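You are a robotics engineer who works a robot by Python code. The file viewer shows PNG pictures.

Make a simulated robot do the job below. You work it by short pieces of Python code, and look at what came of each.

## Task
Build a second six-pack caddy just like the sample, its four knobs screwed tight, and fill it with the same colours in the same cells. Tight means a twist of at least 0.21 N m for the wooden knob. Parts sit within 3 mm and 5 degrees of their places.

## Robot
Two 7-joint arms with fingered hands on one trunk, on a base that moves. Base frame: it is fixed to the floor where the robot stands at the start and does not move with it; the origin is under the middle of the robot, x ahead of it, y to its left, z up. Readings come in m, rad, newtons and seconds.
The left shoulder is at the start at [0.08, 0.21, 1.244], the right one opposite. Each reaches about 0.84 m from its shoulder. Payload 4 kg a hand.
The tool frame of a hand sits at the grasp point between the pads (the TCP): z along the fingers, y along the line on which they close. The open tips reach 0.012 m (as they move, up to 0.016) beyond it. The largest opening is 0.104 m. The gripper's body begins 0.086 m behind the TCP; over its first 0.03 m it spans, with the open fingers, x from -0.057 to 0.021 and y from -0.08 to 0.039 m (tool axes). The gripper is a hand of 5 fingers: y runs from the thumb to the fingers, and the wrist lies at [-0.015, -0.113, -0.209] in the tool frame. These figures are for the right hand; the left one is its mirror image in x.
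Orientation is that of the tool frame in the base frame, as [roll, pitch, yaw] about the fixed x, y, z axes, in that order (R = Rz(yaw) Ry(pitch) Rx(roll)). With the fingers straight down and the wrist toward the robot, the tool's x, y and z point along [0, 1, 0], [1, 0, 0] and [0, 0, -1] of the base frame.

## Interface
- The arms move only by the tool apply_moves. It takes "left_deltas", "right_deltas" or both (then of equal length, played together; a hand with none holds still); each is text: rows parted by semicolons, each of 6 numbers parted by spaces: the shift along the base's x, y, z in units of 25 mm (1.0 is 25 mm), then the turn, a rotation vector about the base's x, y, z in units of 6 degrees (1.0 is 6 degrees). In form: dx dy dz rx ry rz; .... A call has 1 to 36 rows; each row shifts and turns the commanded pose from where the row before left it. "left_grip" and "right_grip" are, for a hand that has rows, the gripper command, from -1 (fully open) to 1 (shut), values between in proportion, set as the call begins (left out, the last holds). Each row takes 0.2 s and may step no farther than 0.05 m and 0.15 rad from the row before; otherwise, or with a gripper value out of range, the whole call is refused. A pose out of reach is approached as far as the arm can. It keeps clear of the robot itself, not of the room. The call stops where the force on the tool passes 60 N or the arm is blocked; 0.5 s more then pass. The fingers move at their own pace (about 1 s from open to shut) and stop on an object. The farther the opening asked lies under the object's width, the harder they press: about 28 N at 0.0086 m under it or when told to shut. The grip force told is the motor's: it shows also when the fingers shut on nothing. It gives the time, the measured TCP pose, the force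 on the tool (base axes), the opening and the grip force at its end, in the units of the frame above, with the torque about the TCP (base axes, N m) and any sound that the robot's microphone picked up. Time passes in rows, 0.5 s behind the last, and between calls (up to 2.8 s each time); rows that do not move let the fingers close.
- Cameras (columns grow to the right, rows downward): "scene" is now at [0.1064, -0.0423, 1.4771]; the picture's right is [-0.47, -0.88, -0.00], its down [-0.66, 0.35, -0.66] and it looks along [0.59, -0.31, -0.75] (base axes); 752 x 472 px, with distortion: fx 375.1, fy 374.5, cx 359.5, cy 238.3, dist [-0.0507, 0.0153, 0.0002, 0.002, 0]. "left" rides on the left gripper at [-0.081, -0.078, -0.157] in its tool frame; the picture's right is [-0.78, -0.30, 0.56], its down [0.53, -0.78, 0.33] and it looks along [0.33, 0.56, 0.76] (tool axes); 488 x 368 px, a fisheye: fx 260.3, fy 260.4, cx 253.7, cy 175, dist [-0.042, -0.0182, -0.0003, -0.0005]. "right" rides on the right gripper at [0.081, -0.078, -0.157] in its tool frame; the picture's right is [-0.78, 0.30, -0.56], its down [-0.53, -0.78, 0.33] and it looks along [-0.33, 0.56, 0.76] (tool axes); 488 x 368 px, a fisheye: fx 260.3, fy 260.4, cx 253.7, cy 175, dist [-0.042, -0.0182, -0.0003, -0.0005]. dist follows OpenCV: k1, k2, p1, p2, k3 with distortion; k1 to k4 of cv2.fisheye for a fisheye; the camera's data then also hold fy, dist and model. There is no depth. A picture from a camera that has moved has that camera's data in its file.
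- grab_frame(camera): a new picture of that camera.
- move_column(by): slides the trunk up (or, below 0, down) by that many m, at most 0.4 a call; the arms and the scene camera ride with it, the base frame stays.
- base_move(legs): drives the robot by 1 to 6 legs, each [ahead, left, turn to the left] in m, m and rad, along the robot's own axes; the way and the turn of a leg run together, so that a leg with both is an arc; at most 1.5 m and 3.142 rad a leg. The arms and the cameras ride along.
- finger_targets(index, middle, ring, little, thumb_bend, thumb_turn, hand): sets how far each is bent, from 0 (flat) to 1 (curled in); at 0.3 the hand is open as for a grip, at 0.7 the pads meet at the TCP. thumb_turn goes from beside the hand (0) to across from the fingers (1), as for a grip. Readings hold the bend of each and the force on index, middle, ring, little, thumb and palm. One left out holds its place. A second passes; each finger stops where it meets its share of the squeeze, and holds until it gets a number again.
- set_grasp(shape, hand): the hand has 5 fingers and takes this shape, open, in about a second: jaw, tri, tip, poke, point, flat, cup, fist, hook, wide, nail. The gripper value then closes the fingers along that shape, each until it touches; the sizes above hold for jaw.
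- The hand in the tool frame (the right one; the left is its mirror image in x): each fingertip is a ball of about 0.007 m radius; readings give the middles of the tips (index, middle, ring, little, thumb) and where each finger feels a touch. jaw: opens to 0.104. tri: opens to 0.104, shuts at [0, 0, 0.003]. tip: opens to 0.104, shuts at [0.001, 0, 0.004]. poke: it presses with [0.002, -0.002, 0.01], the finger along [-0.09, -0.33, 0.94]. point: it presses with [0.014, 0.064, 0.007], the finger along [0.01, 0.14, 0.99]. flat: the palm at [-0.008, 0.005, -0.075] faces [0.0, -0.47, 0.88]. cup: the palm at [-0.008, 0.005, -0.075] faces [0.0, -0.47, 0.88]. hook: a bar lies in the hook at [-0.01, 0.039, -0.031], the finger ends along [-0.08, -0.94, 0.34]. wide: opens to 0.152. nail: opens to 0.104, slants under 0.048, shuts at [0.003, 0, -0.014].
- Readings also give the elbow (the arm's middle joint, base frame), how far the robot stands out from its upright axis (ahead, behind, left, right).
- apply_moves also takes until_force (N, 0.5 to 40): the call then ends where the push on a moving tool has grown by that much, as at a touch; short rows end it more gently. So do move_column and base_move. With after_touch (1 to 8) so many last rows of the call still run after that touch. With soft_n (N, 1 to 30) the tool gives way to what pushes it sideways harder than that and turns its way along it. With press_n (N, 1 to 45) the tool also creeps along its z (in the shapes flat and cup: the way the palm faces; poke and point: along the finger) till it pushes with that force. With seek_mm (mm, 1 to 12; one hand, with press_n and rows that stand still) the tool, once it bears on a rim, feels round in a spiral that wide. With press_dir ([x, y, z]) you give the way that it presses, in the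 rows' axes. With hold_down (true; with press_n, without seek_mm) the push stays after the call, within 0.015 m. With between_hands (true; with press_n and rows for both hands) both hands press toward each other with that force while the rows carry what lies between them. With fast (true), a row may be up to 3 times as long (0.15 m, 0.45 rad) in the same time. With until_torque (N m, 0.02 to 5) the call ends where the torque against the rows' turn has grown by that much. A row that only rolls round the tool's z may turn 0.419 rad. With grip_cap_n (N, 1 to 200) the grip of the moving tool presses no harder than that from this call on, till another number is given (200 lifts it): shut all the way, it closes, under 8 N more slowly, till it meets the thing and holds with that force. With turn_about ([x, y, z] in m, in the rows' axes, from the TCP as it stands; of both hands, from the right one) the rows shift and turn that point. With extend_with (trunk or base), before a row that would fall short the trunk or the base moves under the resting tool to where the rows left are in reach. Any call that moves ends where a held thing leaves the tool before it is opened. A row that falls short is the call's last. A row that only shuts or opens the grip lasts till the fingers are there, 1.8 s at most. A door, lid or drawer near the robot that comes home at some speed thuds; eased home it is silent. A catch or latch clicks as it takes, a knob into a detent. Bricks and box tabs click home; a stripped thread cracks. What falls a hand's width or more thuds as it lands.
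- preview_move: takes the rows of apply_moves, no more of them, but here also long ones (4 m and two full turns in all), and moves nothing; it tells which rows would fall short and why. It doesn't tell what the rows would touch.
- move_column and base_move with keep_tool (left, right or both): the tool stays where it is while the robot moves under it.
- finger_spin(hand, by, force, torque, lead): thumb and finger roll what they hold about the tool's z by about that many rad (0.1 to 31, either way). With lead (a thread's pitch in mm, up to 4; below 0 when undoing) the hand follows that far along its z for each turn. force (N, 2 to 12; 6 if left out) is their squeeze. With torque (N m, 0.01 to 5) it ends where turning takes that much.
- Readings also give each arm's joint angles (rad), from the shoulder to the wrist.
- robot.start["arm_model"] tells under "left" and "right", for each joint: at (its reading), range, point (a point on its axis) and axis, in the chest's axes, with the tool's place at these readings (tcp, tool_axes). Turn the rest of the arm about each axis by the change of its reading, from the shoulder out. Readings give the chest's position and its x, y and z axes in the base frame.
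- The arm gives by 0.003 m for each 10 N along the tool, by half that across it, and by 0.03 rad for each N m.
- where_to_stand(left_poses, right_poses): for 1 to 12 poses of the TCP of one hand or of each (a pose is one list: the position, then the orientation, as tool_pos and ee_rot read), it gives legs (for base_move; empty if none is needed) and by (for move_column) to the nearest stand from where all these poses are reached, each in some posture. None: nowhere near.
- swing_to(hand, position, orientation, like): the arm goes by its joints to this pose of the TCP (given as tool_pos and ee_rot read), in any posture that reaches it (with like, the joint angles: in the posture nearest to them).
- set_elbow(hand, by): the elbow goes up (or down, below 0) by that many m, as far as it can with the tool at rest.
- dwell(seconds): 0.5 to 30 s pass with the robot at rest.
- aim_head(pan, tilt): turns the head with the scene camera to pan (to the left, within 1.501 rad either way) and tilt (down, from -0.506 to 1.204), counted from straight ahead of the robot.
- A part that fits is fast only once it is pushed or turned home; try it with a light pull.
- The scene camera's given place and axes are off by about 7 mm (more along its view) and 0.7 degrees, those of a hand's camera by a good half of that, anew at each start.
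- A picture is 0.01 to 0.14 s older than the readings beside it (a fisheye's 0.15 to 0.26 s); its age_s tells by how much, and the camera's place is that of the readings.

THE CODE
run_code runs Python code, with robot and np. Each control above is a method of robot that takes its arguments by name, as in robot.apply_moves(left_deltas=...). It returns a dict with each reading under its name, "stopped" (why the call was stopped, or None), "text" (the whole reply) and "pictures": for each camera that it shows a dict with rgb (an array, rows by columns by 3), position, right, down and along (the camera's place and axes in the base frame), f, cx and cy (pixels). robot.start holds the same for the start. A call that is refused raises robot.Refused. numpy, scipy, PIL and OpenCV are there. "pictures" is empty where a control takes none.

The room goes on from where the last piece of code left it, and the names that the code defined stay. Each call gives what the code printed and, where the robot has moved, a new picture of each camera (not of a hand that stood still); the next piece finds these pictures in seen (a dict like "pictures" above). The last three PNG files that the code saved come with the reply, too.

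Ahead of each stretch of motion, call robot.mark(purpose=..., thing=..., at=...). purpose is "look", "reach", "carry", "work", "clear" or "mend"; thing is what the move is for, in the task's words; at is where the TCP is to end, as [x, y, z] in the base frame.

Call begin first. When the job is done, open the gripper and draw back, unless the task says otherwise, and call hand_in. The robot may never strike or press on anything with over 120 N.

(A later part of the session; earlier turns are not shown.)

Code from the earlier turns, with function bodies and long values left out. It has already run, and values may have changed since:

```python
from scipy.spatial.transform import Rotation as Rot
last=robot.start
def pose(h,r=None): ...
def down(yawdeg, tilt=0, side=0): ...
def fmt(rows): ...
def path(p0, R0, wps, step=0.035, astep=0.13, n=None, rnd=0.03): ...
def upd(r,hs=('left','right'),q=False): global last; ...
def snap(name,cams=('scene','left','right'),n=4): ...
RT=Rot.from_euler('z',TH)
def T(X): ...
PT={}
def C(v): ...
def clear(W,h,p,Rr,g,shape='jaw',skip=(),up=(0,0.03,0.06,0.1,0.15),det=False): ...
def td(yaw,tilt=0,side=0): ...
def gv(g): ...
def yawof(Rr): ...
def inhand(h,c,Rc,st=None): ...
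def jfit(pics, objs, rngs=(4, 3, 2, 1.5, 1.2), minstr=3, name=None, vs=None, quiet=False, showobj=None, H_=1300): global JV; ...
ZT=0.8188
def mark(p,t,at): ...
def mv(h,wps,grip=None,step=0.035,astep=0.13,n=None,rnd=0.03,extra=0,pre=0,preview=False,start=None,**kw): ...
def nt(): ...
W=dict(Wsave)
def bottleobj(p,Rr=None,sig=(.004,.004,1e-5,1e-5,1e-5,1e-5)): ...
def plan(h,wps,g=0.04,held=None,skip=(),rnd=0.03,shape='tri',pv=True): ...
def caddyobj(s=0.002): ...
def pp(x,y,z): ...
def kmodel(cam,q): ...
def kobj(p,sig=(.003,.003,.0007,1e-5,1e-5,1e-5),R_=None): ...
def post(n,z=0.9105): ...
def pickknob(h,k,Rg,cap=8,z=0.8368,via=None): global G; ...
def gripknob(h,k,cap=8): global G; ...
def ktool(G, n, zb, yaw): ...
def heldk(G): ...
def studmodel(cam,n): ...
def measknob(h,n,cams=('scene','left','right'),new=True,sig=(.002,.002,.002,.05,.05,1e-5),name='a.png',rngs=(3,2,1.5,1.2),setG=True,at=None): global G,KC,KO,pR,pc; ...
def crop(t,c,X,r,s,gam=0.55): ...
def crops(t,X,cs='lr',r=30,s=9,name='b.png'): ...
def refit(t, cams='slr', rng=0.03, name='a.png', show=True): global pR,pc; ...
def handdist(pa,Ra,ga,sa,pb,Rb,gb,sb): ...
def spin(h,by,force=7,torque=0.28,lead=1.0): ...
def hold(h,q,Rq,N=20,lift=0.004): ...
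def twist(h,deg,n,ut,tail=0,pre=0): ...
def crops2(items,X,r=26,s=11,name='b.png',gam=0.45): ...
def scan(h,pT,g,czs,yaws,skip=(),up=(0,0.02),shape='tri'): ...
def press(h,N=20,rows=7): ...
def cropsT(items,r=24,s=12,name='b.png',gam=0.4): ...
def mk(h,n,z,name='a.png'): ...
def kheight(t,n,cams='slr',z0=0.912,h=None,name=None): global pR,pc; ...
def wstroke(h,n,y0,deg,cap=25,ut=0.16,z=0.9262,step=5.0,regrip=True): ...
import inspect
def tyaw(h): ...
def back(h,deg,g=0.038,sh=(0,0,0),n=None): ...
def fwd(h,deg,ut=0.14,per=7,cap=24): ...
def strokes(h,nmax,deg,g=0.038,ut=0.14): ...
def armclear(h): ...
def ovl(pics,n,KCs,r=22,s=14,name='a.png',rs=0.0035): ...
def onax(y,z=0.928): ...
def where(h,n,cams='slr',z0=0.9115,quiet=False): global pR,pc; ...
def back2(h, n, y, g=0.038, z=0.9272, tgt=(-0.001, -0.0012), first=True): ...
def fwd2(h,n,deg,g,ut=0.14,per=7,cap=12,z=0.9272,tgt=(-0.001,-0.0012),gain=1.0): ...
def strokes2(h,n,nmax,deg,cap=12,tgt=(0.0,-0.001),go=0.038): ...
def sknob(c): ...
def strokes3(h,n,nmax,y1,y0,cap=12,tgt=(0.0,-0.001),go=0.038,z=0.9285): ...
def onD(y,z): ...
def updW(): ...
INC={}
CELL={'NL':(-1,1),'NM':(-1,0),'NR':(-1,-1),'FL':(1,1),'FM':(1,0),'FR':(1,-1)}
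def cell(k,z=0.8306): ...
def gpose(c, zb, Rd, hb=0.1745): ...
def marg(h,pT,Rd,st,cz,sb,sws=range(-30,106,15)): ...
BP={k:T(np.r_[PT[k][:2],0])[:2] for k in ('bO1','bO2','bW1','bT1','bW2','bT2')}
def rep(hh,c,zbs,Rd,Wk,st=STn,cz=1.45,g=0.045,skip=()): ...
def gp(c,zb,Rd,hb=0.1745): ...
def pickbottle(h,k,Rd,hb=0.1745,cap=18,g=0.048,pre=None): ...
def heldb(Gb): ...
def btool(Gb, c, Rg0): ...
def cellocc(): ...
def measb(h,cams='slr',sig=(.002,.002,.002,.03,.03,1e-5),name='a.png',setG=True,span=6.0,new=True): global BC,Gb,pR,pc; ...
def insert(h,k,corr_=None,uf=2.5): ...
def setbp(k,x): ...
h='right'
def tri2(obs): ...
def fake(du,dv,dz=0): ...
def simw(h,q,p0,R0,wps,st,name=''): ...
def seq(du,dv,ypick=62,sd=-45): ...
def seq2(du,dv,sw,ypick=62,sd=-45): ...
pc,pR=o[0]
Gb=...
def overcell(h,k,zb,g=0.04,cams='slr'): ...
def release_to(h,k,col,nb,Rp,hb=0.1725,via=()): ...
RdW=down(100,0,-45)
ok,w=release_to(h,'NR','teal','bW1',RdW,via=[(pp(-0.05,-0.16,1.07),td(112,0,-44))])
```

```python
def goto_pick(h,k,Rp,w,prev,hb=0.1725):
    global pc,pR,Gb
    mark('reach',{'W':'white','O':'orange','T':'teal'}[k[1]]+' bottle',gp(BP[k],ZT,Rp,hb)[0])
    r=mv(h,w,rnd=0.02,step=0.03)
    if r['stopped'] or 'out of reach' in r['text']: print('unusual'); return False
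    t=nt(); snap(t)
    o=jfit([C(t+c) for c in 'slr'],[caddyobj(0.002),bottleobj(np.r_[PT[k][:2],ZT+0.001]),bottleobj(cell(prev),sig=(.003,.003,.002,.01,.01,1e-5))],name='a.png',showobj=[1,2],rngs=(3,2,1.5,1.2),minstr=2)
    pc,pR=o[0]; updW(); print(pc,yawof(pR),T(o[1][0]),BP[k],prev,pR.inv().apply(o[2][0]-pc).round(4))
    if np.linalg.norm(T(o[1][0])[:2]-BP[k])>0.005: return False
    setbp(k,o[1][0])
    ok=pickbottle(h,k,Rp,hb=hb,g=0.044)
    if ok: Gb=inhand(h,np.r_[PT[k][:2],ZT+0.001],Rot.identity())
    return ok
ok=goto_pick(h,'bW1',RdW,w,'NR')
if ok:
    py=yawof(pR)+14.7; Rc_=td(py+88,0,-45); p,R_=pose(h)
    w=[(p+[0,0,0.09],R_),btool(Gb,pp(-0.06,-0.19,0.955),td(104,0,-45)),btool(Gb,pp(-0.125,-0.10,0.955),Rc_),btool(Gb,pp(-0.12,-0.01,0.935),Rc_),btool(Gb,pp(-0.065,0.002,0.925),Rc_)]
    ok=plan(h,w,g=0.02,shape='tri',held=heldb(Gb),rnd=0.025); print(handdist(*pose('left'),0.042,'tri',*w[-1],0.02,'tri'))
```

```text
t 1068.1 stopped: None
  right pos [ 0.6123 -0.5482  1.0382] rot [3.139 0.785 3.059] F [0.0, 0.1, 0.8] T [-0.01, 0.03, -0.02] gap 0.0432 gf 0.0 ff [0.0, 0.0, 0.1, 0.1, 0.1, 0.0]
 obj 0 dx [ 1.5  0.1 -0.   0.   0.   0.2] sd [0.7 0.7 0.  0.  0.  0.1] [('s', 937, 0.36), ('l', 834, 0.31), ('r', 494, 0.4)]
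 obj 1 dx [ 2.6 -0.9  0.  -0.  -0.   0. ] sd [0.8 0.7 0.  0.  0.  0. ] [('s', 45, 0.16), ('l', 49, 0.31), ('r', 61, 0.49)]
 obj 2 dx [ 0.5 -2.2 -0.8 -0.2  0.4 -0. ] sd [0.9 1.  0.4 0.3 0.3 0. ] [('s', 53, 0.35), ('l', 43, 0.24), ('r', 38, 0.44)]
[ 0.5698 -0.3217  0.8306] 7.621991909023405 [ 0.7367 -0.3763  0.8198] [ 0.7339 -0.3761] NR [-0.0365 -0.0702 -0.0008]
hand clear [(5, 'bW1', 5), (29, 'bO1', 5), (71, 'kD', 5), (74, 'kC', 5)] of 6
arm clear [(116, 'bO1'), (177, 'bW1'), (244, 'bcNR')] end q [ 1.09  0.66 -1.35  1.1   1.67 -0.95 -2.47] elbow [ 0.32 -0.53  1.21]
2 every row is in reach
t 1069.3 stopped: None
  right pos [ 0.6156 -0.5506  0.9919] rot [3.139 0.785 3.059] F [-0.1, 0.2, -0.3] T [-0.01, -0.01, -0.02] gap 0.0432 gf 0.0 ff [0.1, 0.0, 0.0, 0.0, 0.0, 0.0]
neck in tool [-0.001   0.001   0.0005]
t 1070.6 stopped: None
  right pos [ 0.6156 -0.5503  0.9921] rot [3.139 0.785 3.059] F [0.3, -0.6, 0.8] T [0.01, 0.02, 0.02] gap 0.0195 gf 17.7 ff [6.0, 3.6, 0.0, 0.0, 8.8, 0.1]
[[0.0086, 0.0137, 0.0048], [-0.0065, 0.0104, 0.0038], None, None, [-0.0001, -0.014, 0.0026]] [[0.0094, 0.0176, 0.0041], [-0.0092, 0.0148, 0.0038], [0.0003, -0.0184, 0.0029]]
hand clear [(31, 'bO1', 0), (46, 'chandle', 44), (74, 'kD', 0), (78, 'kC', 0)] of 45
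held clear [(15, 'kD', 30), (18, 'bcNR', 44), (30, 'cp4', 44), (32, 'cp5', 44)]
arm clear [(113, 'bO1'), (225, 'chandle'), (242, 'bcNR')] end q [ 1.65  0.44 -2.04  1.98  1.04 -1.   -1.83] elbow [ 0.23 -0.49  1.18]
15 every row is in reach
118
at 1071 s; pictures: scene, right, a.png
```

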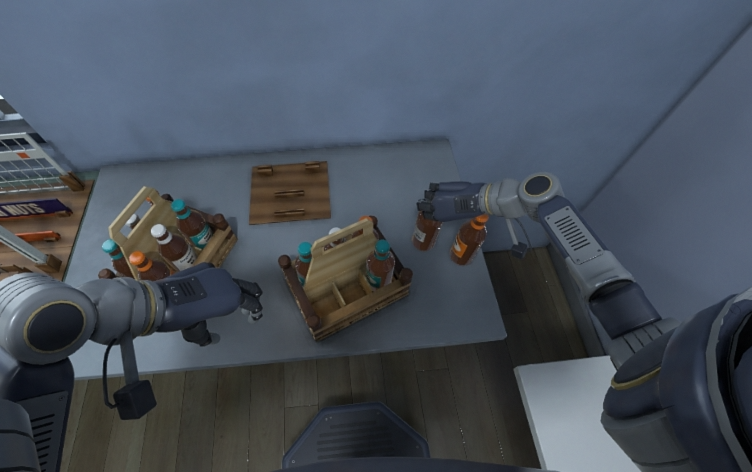

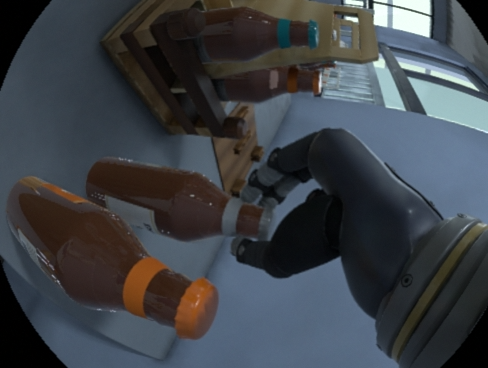

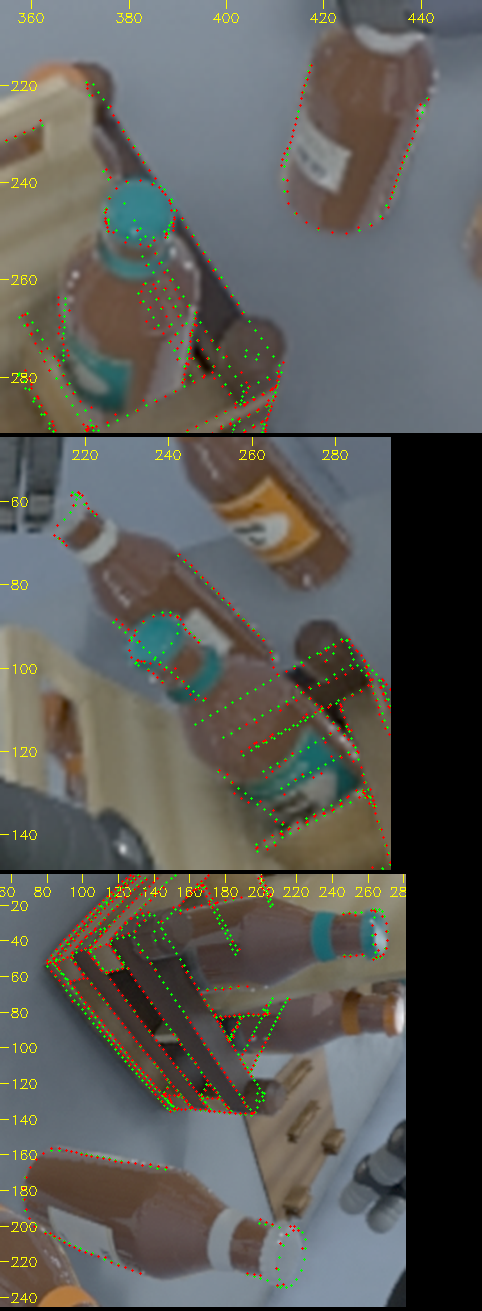

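```python
if ok:
    mark('carry','white bottle',btool(Gb,cell('NM'),Rc_)[0])
    r=mv(h,w,step=0.026,astep=0.1,rnd=0.025,extra=1)
    print(r['right_joint angles'],r['right_elbow'],r.get('right_touch'),np.round(r[h+'_fingertips'],4)[[0,1,4]].tolist(),[l for l in r['text'].split('\n') if 'reach' in l])
    t=measb(h,cams='slr',sig=(.0015,.0015,.002,.03,.03,1e-5),span=5)
```

```text
t 1075.3 stopped: None
  right pos [ 0.5017 -0.3303  1.0968] rot [-3.141  0.779 -3.044] F [0.0, -1.3, -5.1] T [0.01, 0.04, 0.01] gap 0.018 gf 17.6 ff [9.8, 6.6, 0.0, 0.0, 16.6, 0.1]
[1.374, 0.744, -2.039, 1.988, 1.11, -0.707, -1.597] [0.1266, -0.6243, 1.2373] [[0.0086, 0.0134, 0.0052], [-0.0056, 0.0098, 0.0021], None, None, [0.0005, -0.0137, 0.0031]] [[0.0094, 0.0176, 0.0041], [-0.0092, 0.015, 0.0034], [0.0003, -0.0184, 0.0029]] []
coarse [(1178.5, 0.1, -2.0), (1178.1, -0.2, -2.3), (1170.7, 0.1, -2.3), (1167.4, -0.2, -2.0)]
 obj 0 dx [-0.3 -0.8 -1.4 -0.1 -0.6 -0. ] sd [1.  0.8 0.7 0.3 0.4 0. ] [('s', 16, 0.67), ('l', 44, 0.38), ('r', 54, 0.36)]
 obj 1 dx [-0.9 -0.4  0.   0.   0.  -0.1] sd [0.7 0.7 0.  0.  0.  0.1] [('s', 762, 0.37), ('l', 743, 0.28), ('r', 581, 0.35)]
bottom in plate [-0.0594 -0.0015] z 0.9232 lean (plate x,y deg) [-2.3  0.3] neck in tool [-0.0018 -0.0013 -0.    ] plate [ 0.5689 -0.3222  0.8306] 7.54
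at 1075 s; pictures: scene, right, a.png
```

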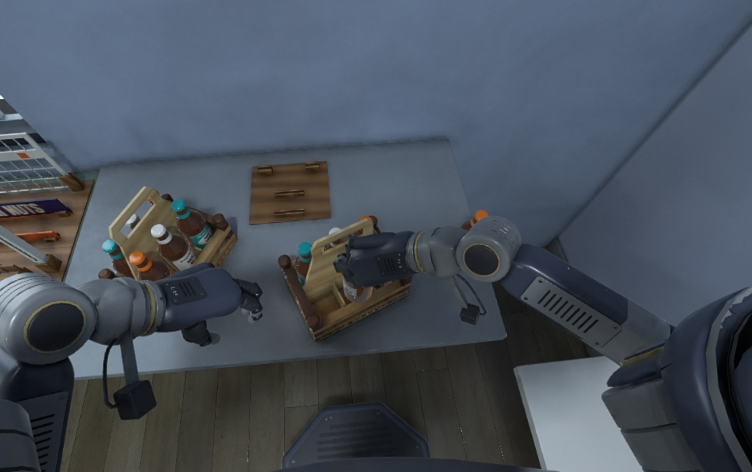

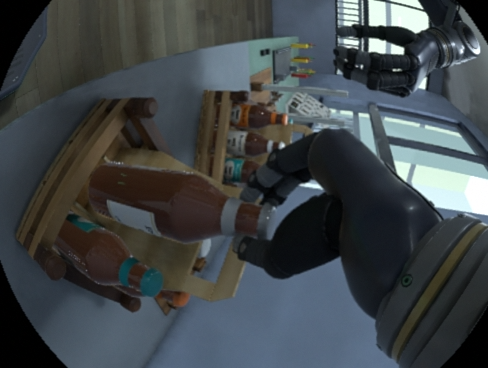

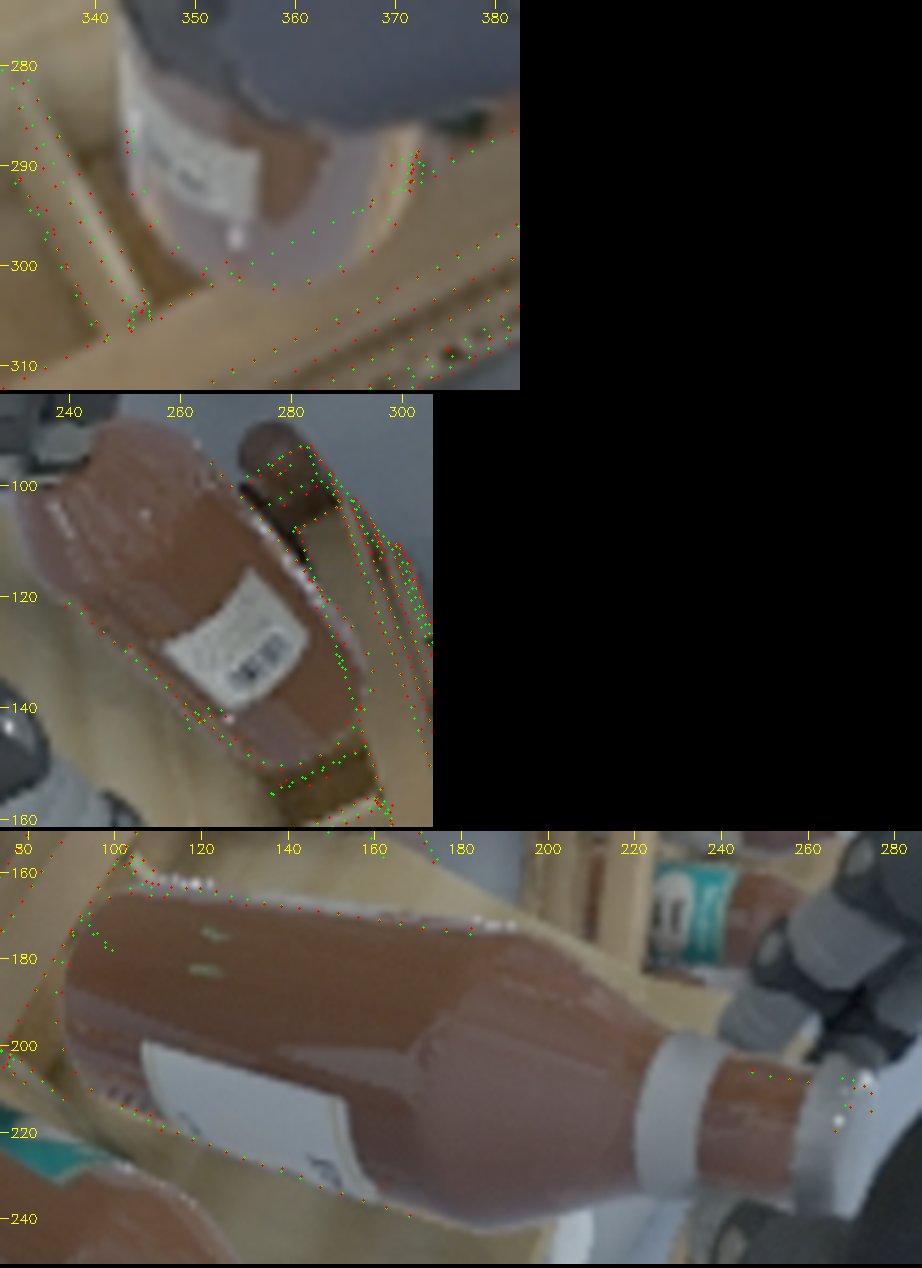

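```python
ok=overcell(h,'NM',0.906)
```

```text
hand clear [(15, 'chandle', 4), (60, 'bcNR', 4), (72, 'bcFM', 4), (82, 'bcFL', 4)] of 5
held clear [(4, 'chandle', 4), (10, 'bcNR', 4), (12, 'bcFM', 4), (13, 'cp4', 4)]
arm clear [(191, 'chandle'), (214, 'bcNR'), (254, 'bcFR')] end q [ 1.21  0.71 -1.9   1.84  1.17 -0.74 -1.62] elbow [ 0.31 -0.55  1.23]
2 every row is in reach
at floor [(13, 'chandle'), (16, 'bcNR'), (43, 'bcFM'), (49, 'bcFL')]
4 every row is in reach
t 1076.4 stopped: None
  right pos [ 0.5314 -0.3243  1.0793] rot [-3.139  0.744 -3.044] F [0.5, 0.5, -5.6] T [0.01, 0.04, 0.01] gap 0.0173 gf 17.8 ff [9.7, 6.7, 0.0, 0.1, 16.3, 0.1]
 obj 0 dx [-0.3  0.3  1.  -1.3 -0.1 -0. ] sd [0.8 0.7 0.7 0.3 0.4 0. ] [('s', 25, 0.22), ('l', 31, 0.72), ('r', 43, 0.57)]
 obj 1 dx [ 0.1  0.2 -0.  -0.  -0.  -0.1] sd [0.7 0.7 0.  0.  0.  0.1] [('s', 805, 0.33), ('l', 774, 0.3), ('r', 595, 0.32)]
bottom in plate [-0.0352 -0.0034] z 0.9067 lean (plate x,y deg) [-0.4  1.6] neck in tool [-0.0023 -0.001  -0.001 ] plate [ 0.569  -0.322   0.8306] 7.48
at 1076 s; pictures: scene, right, a.png
```

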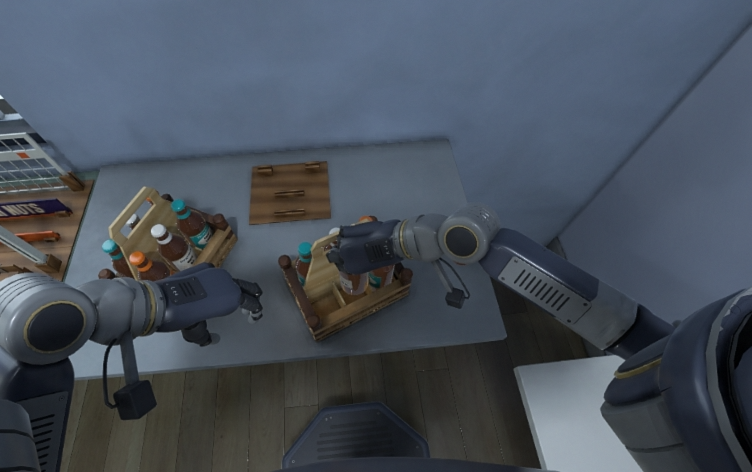

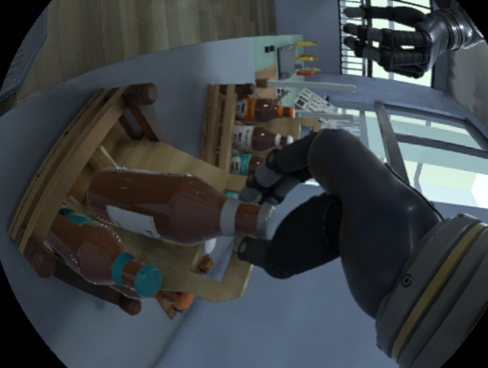

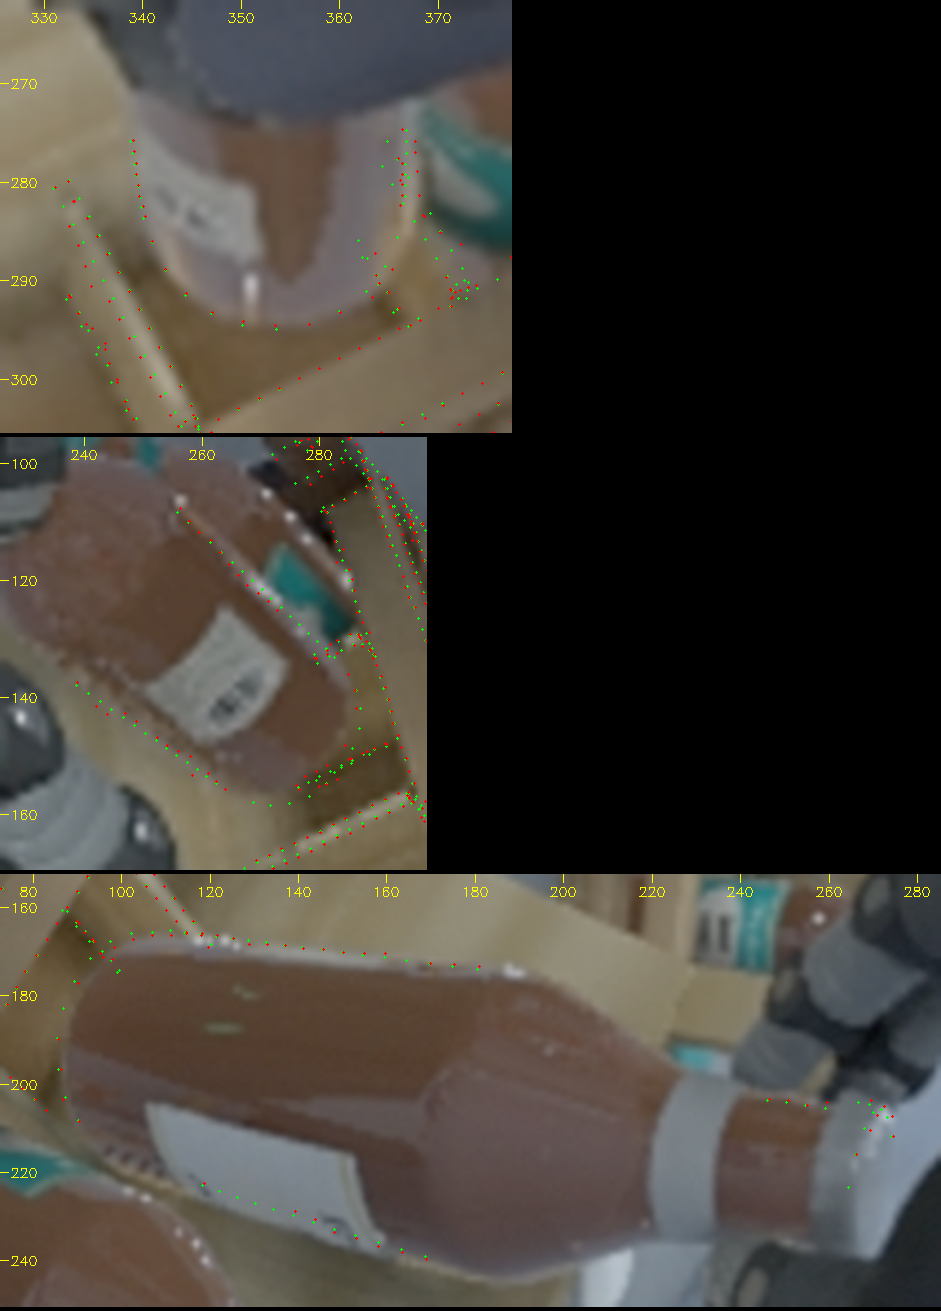

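```python
print(pose(h), INC, BP, PT)
```

```text
(array([ 0.5314, -0.3243,  1.0793]), Rotation.from_matrix(array([[-0.7323, -0.0957,  0.6743],
                            [-0.0717,  0.9954,  0.0634],
                            [-0.6772, -0.0019, -0.7358]]))) {'FL': 'teal', 'FM': 'white', 'FR': 'orange', 'NR': 'teal'} {'bO1': array([ 0.6838, -0.4648]), 'bO2': array([ 0.6148, -0.3787]), 'bW1': array([ 0.7367, -0.3763]), 'bT1': array([ 0.9072, -0.4243]), 'bW2': array([0.7147, 0.0422]), 'bT2': array([0.9437, 0.1786])} {'DR1r': array([ 1.0341, -0.1618,  0.8402]), 'DR2b': array([ 0.9326, -0.4525,  0.8402]), 'DR2f': array([ 0.7863, -0.4055,  0.8403]), 'DR3b': array([ 0.8978, -0.577 ,  0.8402]), 'DR3f': array([ 0.7501, -0.5344,  0.8402]), 'LR1l': array([0.5639, 0.1386, 0.8402]), 'LR1r': array([ 0.5051, -0.0735,  0.8402]), 'LR2l': array([ 0.7932, -0.1462,  0.8402]), 'LR2r': array([ 0.7337, -0.358 ,  0.8402]), 'LR3l': array([ 0.7307, -0.4191,  0.8402]), 'LR4b': array([ 0.5814, -0.6471,  0.8402]), 'LR4f': array([ 0.3724, -0.5793,  0.8402]), 'bO1': array([ 0.5434, -0.6231,  1.0075]), 'bO2': array([ 0.4986, -0.5223,  1.0087]), 'bT1': array([ 0.7699, -0.6406,  1.0087]), 'bT2': array([ 0.9582, -0.0667,  1.008 ]), 'bW1': array([ 0.6171, -0.5509,  1.0088]), 'bW2': array([ 0.702 , -0.1405,  1.008 ]), 'k1': array([ 0.6199, -0.1306,  0.8386]), 'k2': array([ 0.7723, -0.4624,  0.8386]), 'tA': array([ 0.4774, -0.2164,  0.9226]), 'tB': array([ 0.6295, -0.194 ,  0.9227]), 'tC': array([ 0.6614, -0.4116,  0.9225]), 'tD': array([ 0.5093, -0.4339,  0.9225]), 'DR4b': array([ 0.8006, -0.7234,  0.8402]), 'DR4f': array([ 0.6522, -0.6834,  0.8402]), 'LR3r': array([ 0.6729, -0.6312,  0.8402]), 'h6l': array([0.374 , 0.0646, 0.9835]), 'h6r': array([ 0.475 , -0.1307,  0.9843]), 'h7l': array([ 0.6288, -0.1997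,  0.9854]), 'h7r': array([ 0.6719, -0.4154,  0.9805]), 'bO1old': array([ 0.8364, -0.486 ,  1.008 ]), 'k3': array([ 0.9317, -0.5007,  0.8386])}
at 1076 s; pictures: none, as the robot has not moved
```

```python
p,R_=pose(h)
mark('carry','white bottle',p-[0,0,0.076])
rest=insert(h,'NM',corr_=(0,0.002)); print(rest,pose(h)[0])
```

```text
t 1080.4 stopped: stopped in row 17 (right hand): the force on the tool changed by as much as was asked; the commanded pose now lies on the row's line, as far along as the tool got
  right pos [ 0.5329 -0.3224  1.0073] rot [-3.139  0.745 -3.044] F [0.7, 0.0, -2.6] T [0.01, 0.04, 0.02] gap 0.0172 gf 18.0 ff [10.7, 6.0, 0.0, 0.1, 16.9, 0.0]
went 0.0720 of 0.0761 [[0.0101, 0.0124, 0.0046], [-0.0055, 0.01, 0.0023], None, None, [0.0025, -0.0141, 0.0029]] []
0.004050487114906187 [ 0.5329 -0.3224  1.0073]
at 1080 s; pictures: scene, right
```

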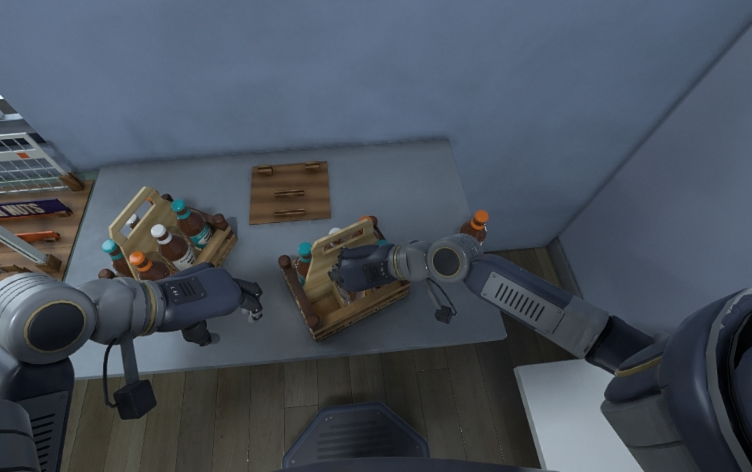

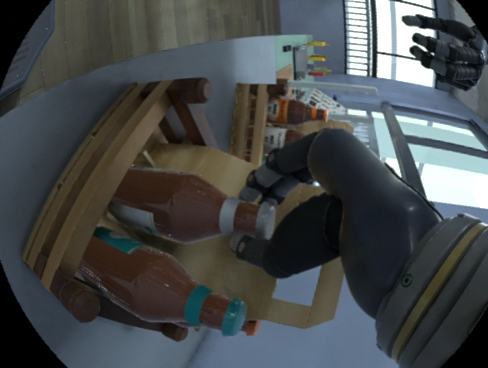

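```python
measb(h,cams='slr',sig=(.001,.001,.002,.015,.015,1e-5),span=0,setG=False)
p,R_=pose(h); print(tyaw(R_) if True else '', T(p))
import inspect; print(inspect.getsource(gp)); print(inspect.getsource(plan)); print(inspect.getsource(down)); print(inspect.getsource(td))
```

```text
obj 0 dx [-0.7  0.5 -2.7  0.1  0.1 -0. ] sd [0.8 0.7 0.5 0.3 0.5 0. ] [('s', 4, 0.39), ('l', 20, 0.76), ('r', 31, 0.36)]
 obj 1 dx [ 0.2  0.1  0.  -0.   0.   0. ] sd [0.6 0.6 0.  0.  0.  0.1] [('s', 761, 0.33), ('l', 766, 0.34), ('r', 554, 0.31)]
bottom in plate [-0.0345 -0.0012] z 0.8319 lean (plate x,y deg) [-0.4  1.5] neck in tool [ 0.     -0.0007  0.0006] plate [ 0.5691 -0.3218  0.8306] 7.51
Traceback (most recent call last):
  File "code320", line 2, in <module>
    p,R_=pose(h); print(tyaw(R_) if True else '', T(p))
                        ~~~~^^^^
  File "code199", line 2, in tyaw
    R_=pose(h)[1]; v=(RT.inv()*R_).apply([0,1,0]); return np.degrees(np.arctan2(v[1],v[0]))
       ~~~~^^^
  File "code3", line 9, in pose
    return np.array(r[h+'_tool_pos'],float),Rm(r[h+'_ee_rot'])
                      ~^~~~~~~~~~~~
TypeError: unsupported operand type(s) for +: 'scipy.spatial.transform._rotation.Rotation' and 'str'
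at 1080 s; pictures: a.png
```

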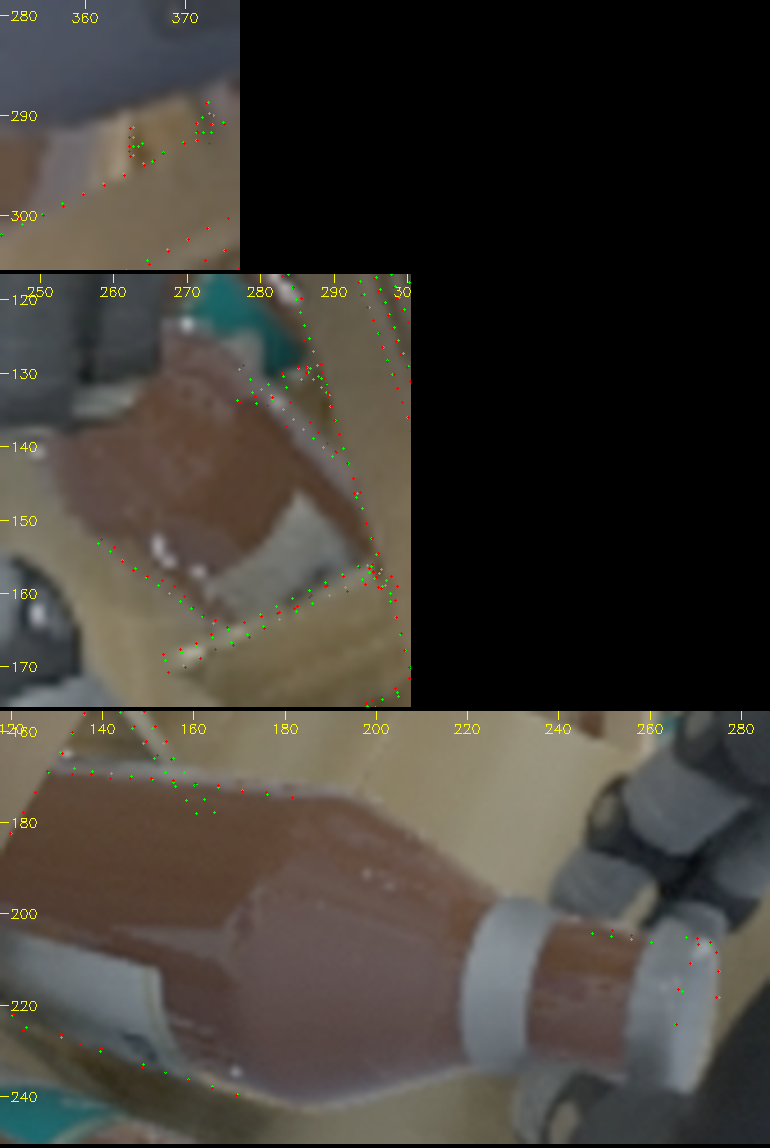

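View a.png

```text
The path a.png is not an absolute path, it should start with `/`. Maybe you meant /a.png?
```

```python
p,R_=pose(h); print(tyaw(h), T(p))
print(last[h+'_joints'] if h+'_joints' in last else [k for k in last])
```

```text
110.19093561022807 [ 0.5973 -0.1766  1.0073]
['stopped', 'text', 't', 'left_tool_pos', 'left_ee_rot', 'left_ft_force', 'left_torque', 'left_finger_gap', 'left_grip_force', 'left_shape', 'left_bend', 'left_finger forces', 'left_fingertips', 'left_joint angles', 'left_elbow', 'right_tool_pos', 'right_ee_rot', 'right_ft_force', 'right_torque', 'right_finger_gap', 'right_grip_force', 'right_shape', 'right_bend', 'right_finger forces', 'right_fingertips', 'right_touch', 'right_joint angles', 'right_elbow', "right joints allow a turn about the tool's z of", 'trunk travel left (down, up)', 'robot x, y, heading', 'stands out', 'chest position', 'chest axes', 'head pan, tilt', 'stopped in row 17 (right hand)', 'pictures']
at 1080 s; pictures: none, as the robot has not moved
```

```python
print(last['right_joint angles'],last['right_elbow'], pose('left')[0],T(pose('left')[0]))
for yw in (90,100,110):
    RdO=down(yw,0,-45)
    print('yaw',yw)
    ok,w=release_to(h,'NM','white','bO1',RdO,via=[(pp(-0.08,-0.16,1.07),RT*down((110+yw)/2,0,-45))])
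    print(ok)
```

```text
[1.232, 0.634, -2.023, 1.649, 1.239, -0.583, -1.841] [0.152, -0.5995, 1.2129] [ 0.436  -0.1128  1.1495] [0.4504 0.0015 1.1495]
yaw 90
hand clear [(1, 'bcNM', 0), (13, 'chandle', 0), (18, 'bcNR', 0), (20, 'bO1', 36)] of 37
arm clear [(149, 'chandle'), (153, 'bcNR'), (174, 'bcNM')] end q [ 1.53  0.85 -1.71  1.37  1.84 -0.84 -2.36] elbow [ 0.25 -0.59  1.26]
13 every row is in reach
True
yaw 100
hand clear [(1, 'bcNM', 0), (13, 'chandle', 0), (18, 'bcNR', 0), (20, 'bO1', 36)] of 37
arm clear [(149, 'chandle'), (153, 'bcNR'), (174, 'bcNM')] end q [ 1.43  0.88 -1.64  1.24  1.94 -1.02 -2.54] elbow [ 0.27 -0.59  1.26]
13 every row is in reach
True
yaw 110
hand clear [(1, 'bcNM', 0), (13, 'chandle', 0), (18, 'bcNR', 0), (20, 'bO1', 36)] of 37
arm clear [(149, 'chandle'), (153, 'bcNR'), (174, 'bcNM')] end q [ 1.31  0.93 -1.58  1.09  2.02 -1.19 -2.7 ] elbow [ 0.3  -0.6   1.27]
13 every row is in reach
True
at 1080 s; pictures: scene
```

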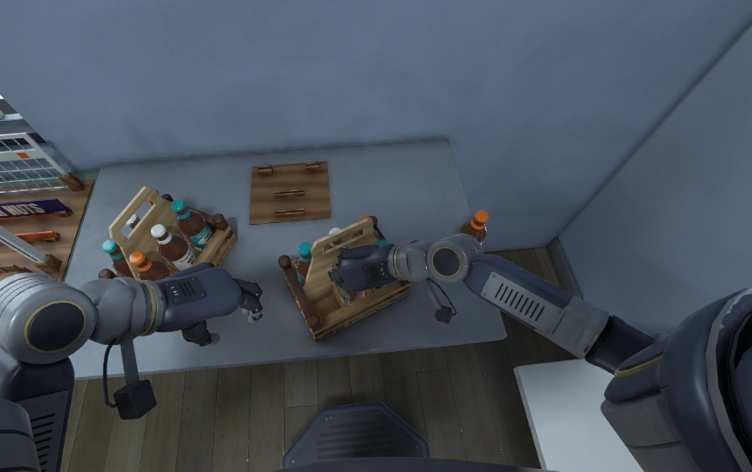

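```python
RdO=down(90,0,-45)
ok,w=release_to(h,'NM','white','bO1',RdO,via=[(pp(-0.08,-0.16,1.07),RT*down(100,0,-45))])
assert ok
mark('clear','white bottle',w[0][0])
r=upd(robot.apply_moves(right_deltas='0 0 0 0 0 0',right_grip=gv(0.044)),(h,))
print(r.get(h+'_touch'))
if max(r[h+'_finger forces'])<1:
    ok=goto_pick(h,'bO1',RdO,w,'NM'); print(ok)
```

```text
hand clear [(1, 'bcNM', 0), (13, 'chandle', 0), (18, 'bcNR', 0), (20, 'bO1', 36)] of 37
arm clear [(149, 'chandle'), (153, 'bcNR'), (174, 'bcNM')] end q [ 1.53  0.85 -1.71  1.37  1.84 -0.84 -2.36] elbow [ 0.25 -0.59  1.26]
13 every row is in reach
t 1082.1 stopped: None
  right pos [ 0.5314 -0.3221  1.0077] rot [-3.139  0.745 -3.044] F [-0.3, 0.3, -0.3] T [0.0, -0.01, -0.02] gap 0.0425 gf 0.1 ff [0.0, 0.0, 0.1, 0.0, 0.0, 0.1]
None
t 1085.5 stopped: None
  right pos [ 0.5419 -0.6231  1.037 ] rot [3.126 0.781 2.879] F [0.1, -0.1, 0.3] T [0.03, -0.03, 0.04] gap 0.0425 gf 0.1 ff [0.0, 0.1, 0.1, 0.0, 0.0, 0.1]
 obj 0 dx [ 0.1  0.4 -0.   0.   0.   0.1] sd [0.7 0.7 0.  0.  0.  0.1] [('s', 950, 0.36), ('l', 836, 0.32), ('r', 467, 0.36)]
 obj 1 dx [ 1.4 -0.8  0.  -0.  -0.  -0. ] sd [0.8 0.7 0.  0.  0.  0. ] [('s', 42, 0.37), ('l', 60, 0.19), ('r', 61, 0.53)]
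 obj 2 dx [-1.1  0.8 -0.2 -0.1 -0.  -0. ] sd [1.2 1.  0.5 0.3 0.4 0. ] [('s', 52, 0.29), ('l', 44, 0.32), ('r', 18, 0.34)]
[ 0.5692 -0.3214  0.8306] 7.571727676960366 [ 0.6853 -0.4651  0.8198] [ 0.6838 -0.4648] NM [-0.0361  0.0006 -0.0002]
hand clear [(5, 'bO1', 5), (100, 'kD', 4), (145, 'cp8', 5), (146, 'bcNR', 5)] of 6
arm clear [(177, 'bO1'), (313, 'bcNR'), (322, 'cp8')] end q [ 1.49  0.76 -1.68  1.23  1.85 -0.84 -2.5 ] elbow [ 0.26 -0.57  1.23]
2 every row is in reach
t 1086.8 stopped: None
  right pos [ 0.5433 -0.6236  0.9939] rot [-3.13   0.788  2.891] F [-0.5, 0.8, -1.3] T [-0.05, 0.01, -0.01] gap 0.0425 gf 0.1 ff [0.0, 0.0, 0.0, 0.0, 0.0, 0.1]
neck in tool [-0.      0.0011  0.0023]
t 1088.1 stopped: None
  right pos [ 0.5431 -0.6229  0.9959] rot [-3.134  0.785  2.885] F [0.1, 0.9, 0.3] T [0.0, 0.03, 0.01] gap 0.0187 gf 18.1 ff [7.3, 4.1, 0.1, 0.0, 10.1, 0.0]
[[0.009, 0.0133, 0.0052], [-0.0076, 0.0096, 0.0032], None, None, [0.0005, -0.0148, 0.0035]] [[0.0086, 0.0171, 0.0047], [-0.0086, 0.014, 0.0048], [-0.0006, -0.02, 0.0029]]
True
at 1088 s; pictures: scene, right, a.png
```

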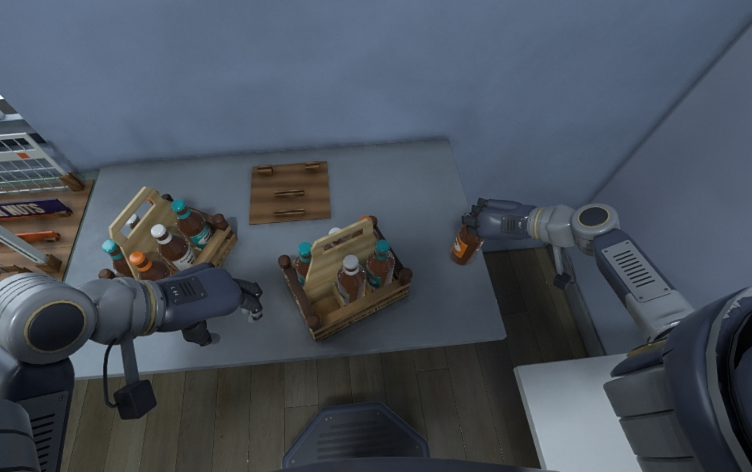

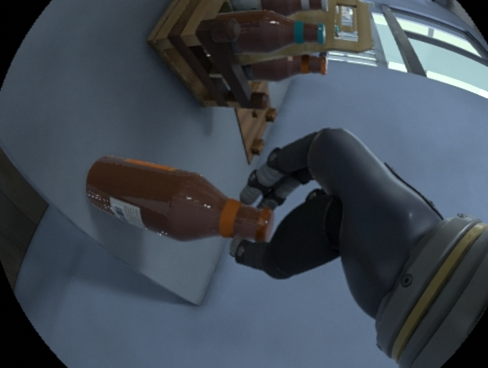

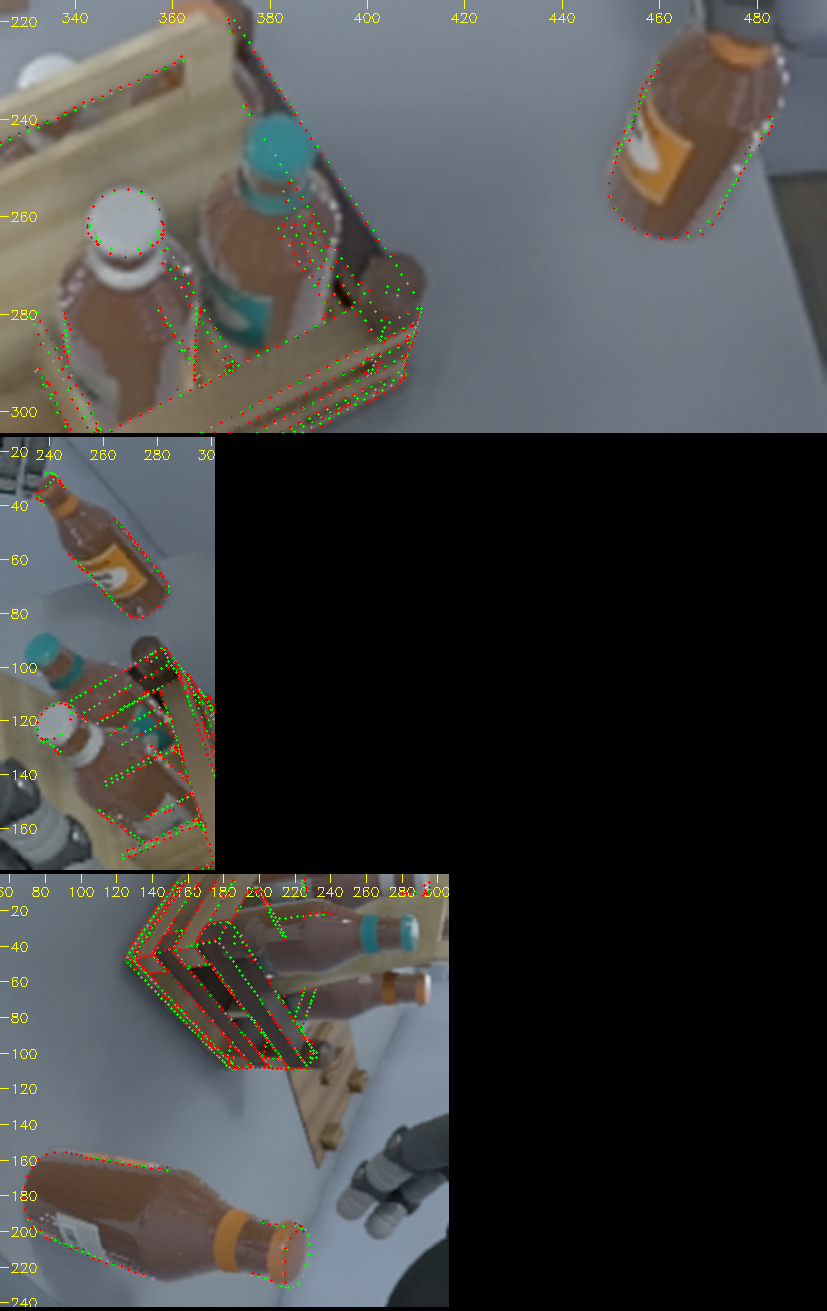

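```python
py=yawof(pR)+14.7; print(py)
p,R_=pose(h)
pl,Rl=pose('left')
def carryw(yw):
    Rc_=td(py+yw,0,-45); R1=td((90+py+yw)/2,0,-45)
    return [(p+[0,0,0.09],R_),btool(Gb,pp(-0.06,-0.19,0.955),R1),btool(Gb,pp(-0.122,-0.10,0.95),Rc_),btool(Gb,pp(-0.112,0.02,0.95),Rc_),btool(Gb,pp(-0.05,0.062,0.95),Rc_)]
for yw in (75,80,85,90):
    print('---',yw)
    w=carryw(yw); ok=plan(h,w,g=0.02,shape='tri',held=heldb(Gb),rnd=0.04)
    ps,Rs=path(p,R_,w,0.012,0.045,None,0.04)
    print('to left',min(handdist(pl,Rl,0.042,'tri',a,b,0.02,'tri') for a,b in zip(ps,Rs)))
    fin=btool(Gb,cell('NL'),w[-1][1]); print('at floor',clear(W,h,T(fin[0]),RT.inv()*fin[1],0.044,'tri',det=True,up=(0,0.03,0.06)), handdist(pl,Rl,0.042,'tri',*fin,0.044,'tri'))
    mv(h,w+[fin],preview=True,rnd=0.04)
```

```text
22.271727676960367
--- 75
hand clear [(48, 'chandle', 49), (101, 'bcNM', 48), (107, 'kD', 1), (110, 'bcNR', 28)] of 50
held clear [(4, 'bcNM', 46), (14, 'kA', 49), (15, 'kD', 31), (18, 'chandle', 49)]
arm clear [(245, 'chandle'), (268, 'bcNM'), (273, 'bcNR')] end q [ 1.68  0.24 -2.32  2.09  0.4  -0.98 -1.28] elbow [ 0.24 -0.44  1.16]
17 every row is in reach
to left 47
at floor [(17, 'chandle'), (18, 'bcNM'), (37, 'bcFL'), (56, 'kA')] 89
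21 every row is in reach
--- 80
hand clear [(49, 'chandle', 49), (100, 'bcNM', 48), (107, 'kD', 1), (111, 'bcNR', 27)] of 50
held clear [(5, 'bcNM', 45), (14, 'kA', 49), (15, 'kD', 31), (18, 'chandle', 49)]
arm clear [(240, 'chandle'), (265, 'bcNM'), (267, 'bcNR')] end q [ 1.48  0.3  -2.12  2.08  0.55 -0.98 -1.36] elbow [ 0.25 -0.46  1.17]
17 every row is in reach
to left 51
at floor [(17, 'bcNM'), (18, 'chandle'), (40, 'bcFL'), (56, 'kA')] 90
21 every row is in reach
--- 85
hand clear [(50, 'chandle', 49), (100, 'bcNM', 48), (107, 'kD', 1), (111, 'bcNR', 27)] of 50
held clear [(5, 'bcNM', 45), (14, 'kA', 49), (15, 'kD', 31), (18, 'chandle', 49)]
arm clear [(234, 'chandle'), (262, 'bcNR'), (263, 'bcNM')] end q [ 1.29  0.41 -1.95  2.06  0.7  -0.95 -1.39] elbow [ 0.28 -0.49  1.18]
17 every row is in reach
to left 53
at floor [(16, 'bcNM'), (18, 'chandle'), (43, 'bcFL'), (56, 'kA')] 92
21 every row is in reach
--- 90
hand clear [(51, 'chandle', 49), (100, 'bcNM', 47), (107, 'kD', 1), (112, 'bcNR', 27)] of 50
held clear [(5, 'bcNM', 47), (14, 'kA', 49), (15, 'kD', 31), (18, 'chandle', 49)]
arm clear [(228, 'chandle'), (257, 'bcNR'), (260, 'bcNM')] end q [ 1.17  0.55 -1.88  2.03  0.86 -0.89 -1.42] elbow [ 0.31 -0.52  1.2 ]
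17 every row is in reach
to left 55
at floor [(14, 'bcNM'), (18, 'chandle'), (45, 'bcFL'), (56, 'kA')] 94
21 every row is in reach
at 1088 s; pictures: scene
```

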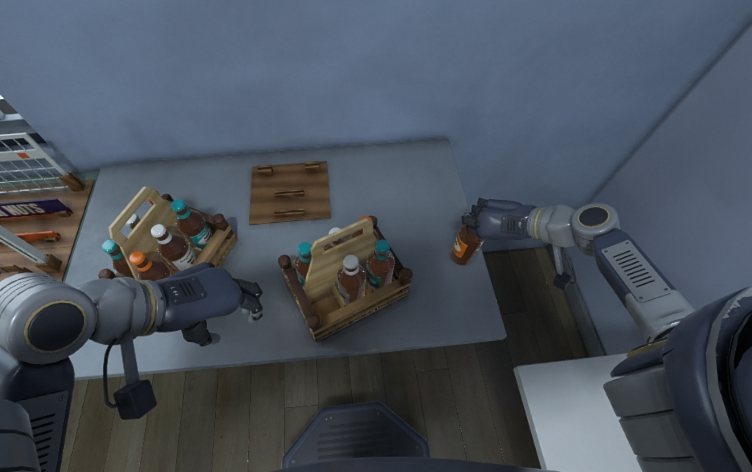

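```python
yw=85; Rc_=td(py+yw,0,-45); R1=td((90+py+yw)/2,0,-45)
w=[(p+[0,0,0.095],R_),btool(Gb,pp(-0.06,-0.195,0.958),R1),btool(Gb,pp(-0.122,-0.10,0.957),Rc_),btool(Gb,pp(-0.112,0.055,0.955),Rc_),btool(Gb,pp(-0.05,0.069,0.953),Rc_)]
ok=plan(h,w,g=0.02,shape='tri',held=heldb(Gb),rnd=0.04)
ps,Rs=path(p,R_,w,0.012,0.045,None,0.04)
dl=min(handdist(pl,Rl,0.042,'tri',a,b,0.02,'tri') for a,b in zip(ps,Rs)); print('to left',dl)
if ok and dl>28:
    mark('carry','orange bottle',btool(Gb,cell('NL'),Rc_)[0])
    r=mv(h,w,step=0.021,astep=0.05,rnd=0.04,extra=2)
    if not r['stopped']: measb(h,span=5)
```

```text
hand clear [(54, 'chandle', 52), (106, 'bcNM', 52), (107, 'kD', 1), (117, 'bcFL', 52)] of 53
held clear [(15, 'bcNM', 52), (17, 'kA', 52), (18, 'chandle', 52), (21, 'kD', 32)]
arm clear [(236, 'chandle'), (264, 'bcNM'), (265, 'bcNR')] end q [ 1.32  0.34 -1.96  2.06  0.67 -1.   -1.42] elbow [ 0.27 -0.47  1.17]
18 every row is in reach
to left 46
t 1095.0 stopped: None
  right pos [ 0.5094 -0.2597  1.1301] rot [-3.135  0.788 -3.093] F [-0.2, -0.6, -3.9] T [0.0, 0.0, -0.01] gap 0.0166 gf 17.5 ff [11.3, 5.6, 0.0, 0.1, 16.4, 0.0]
coarse [(923.1, -0.2, -1.1), (920.9, -0.2, -0.8), (910.2, 1.0, -2.6), (904.7, 0.4, -2.3)]
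 obj 0 dx [-1.6  1.3 -1.4 -0.5 -0.9 -0. ] sd [1.1 0.7 0.6 0.3 0.5 0. ] [('s', 15, 0.45), ('l', 26, 0.32), ('r', 51, 0.31)]
 obj 1 dx [ 0.5 -0.4  0.   0.   0.   0. ] sd [0.7 0.8 0.  0.  0.  0.1] [('s', 609, 0.37), ('l', 740, 0.29), ('r', 385, 0.31)]
bottom in plate [-0.0446  0.0679] z 0.9527 lean (plate x,y deg) [-2.2  0.7] neck in tool [0.0017 0.0004 0.0019] plate [ 0.5697 -0.3218  0.8306] 7.6
at 1095 s; pictures: scene, right, a.png
```

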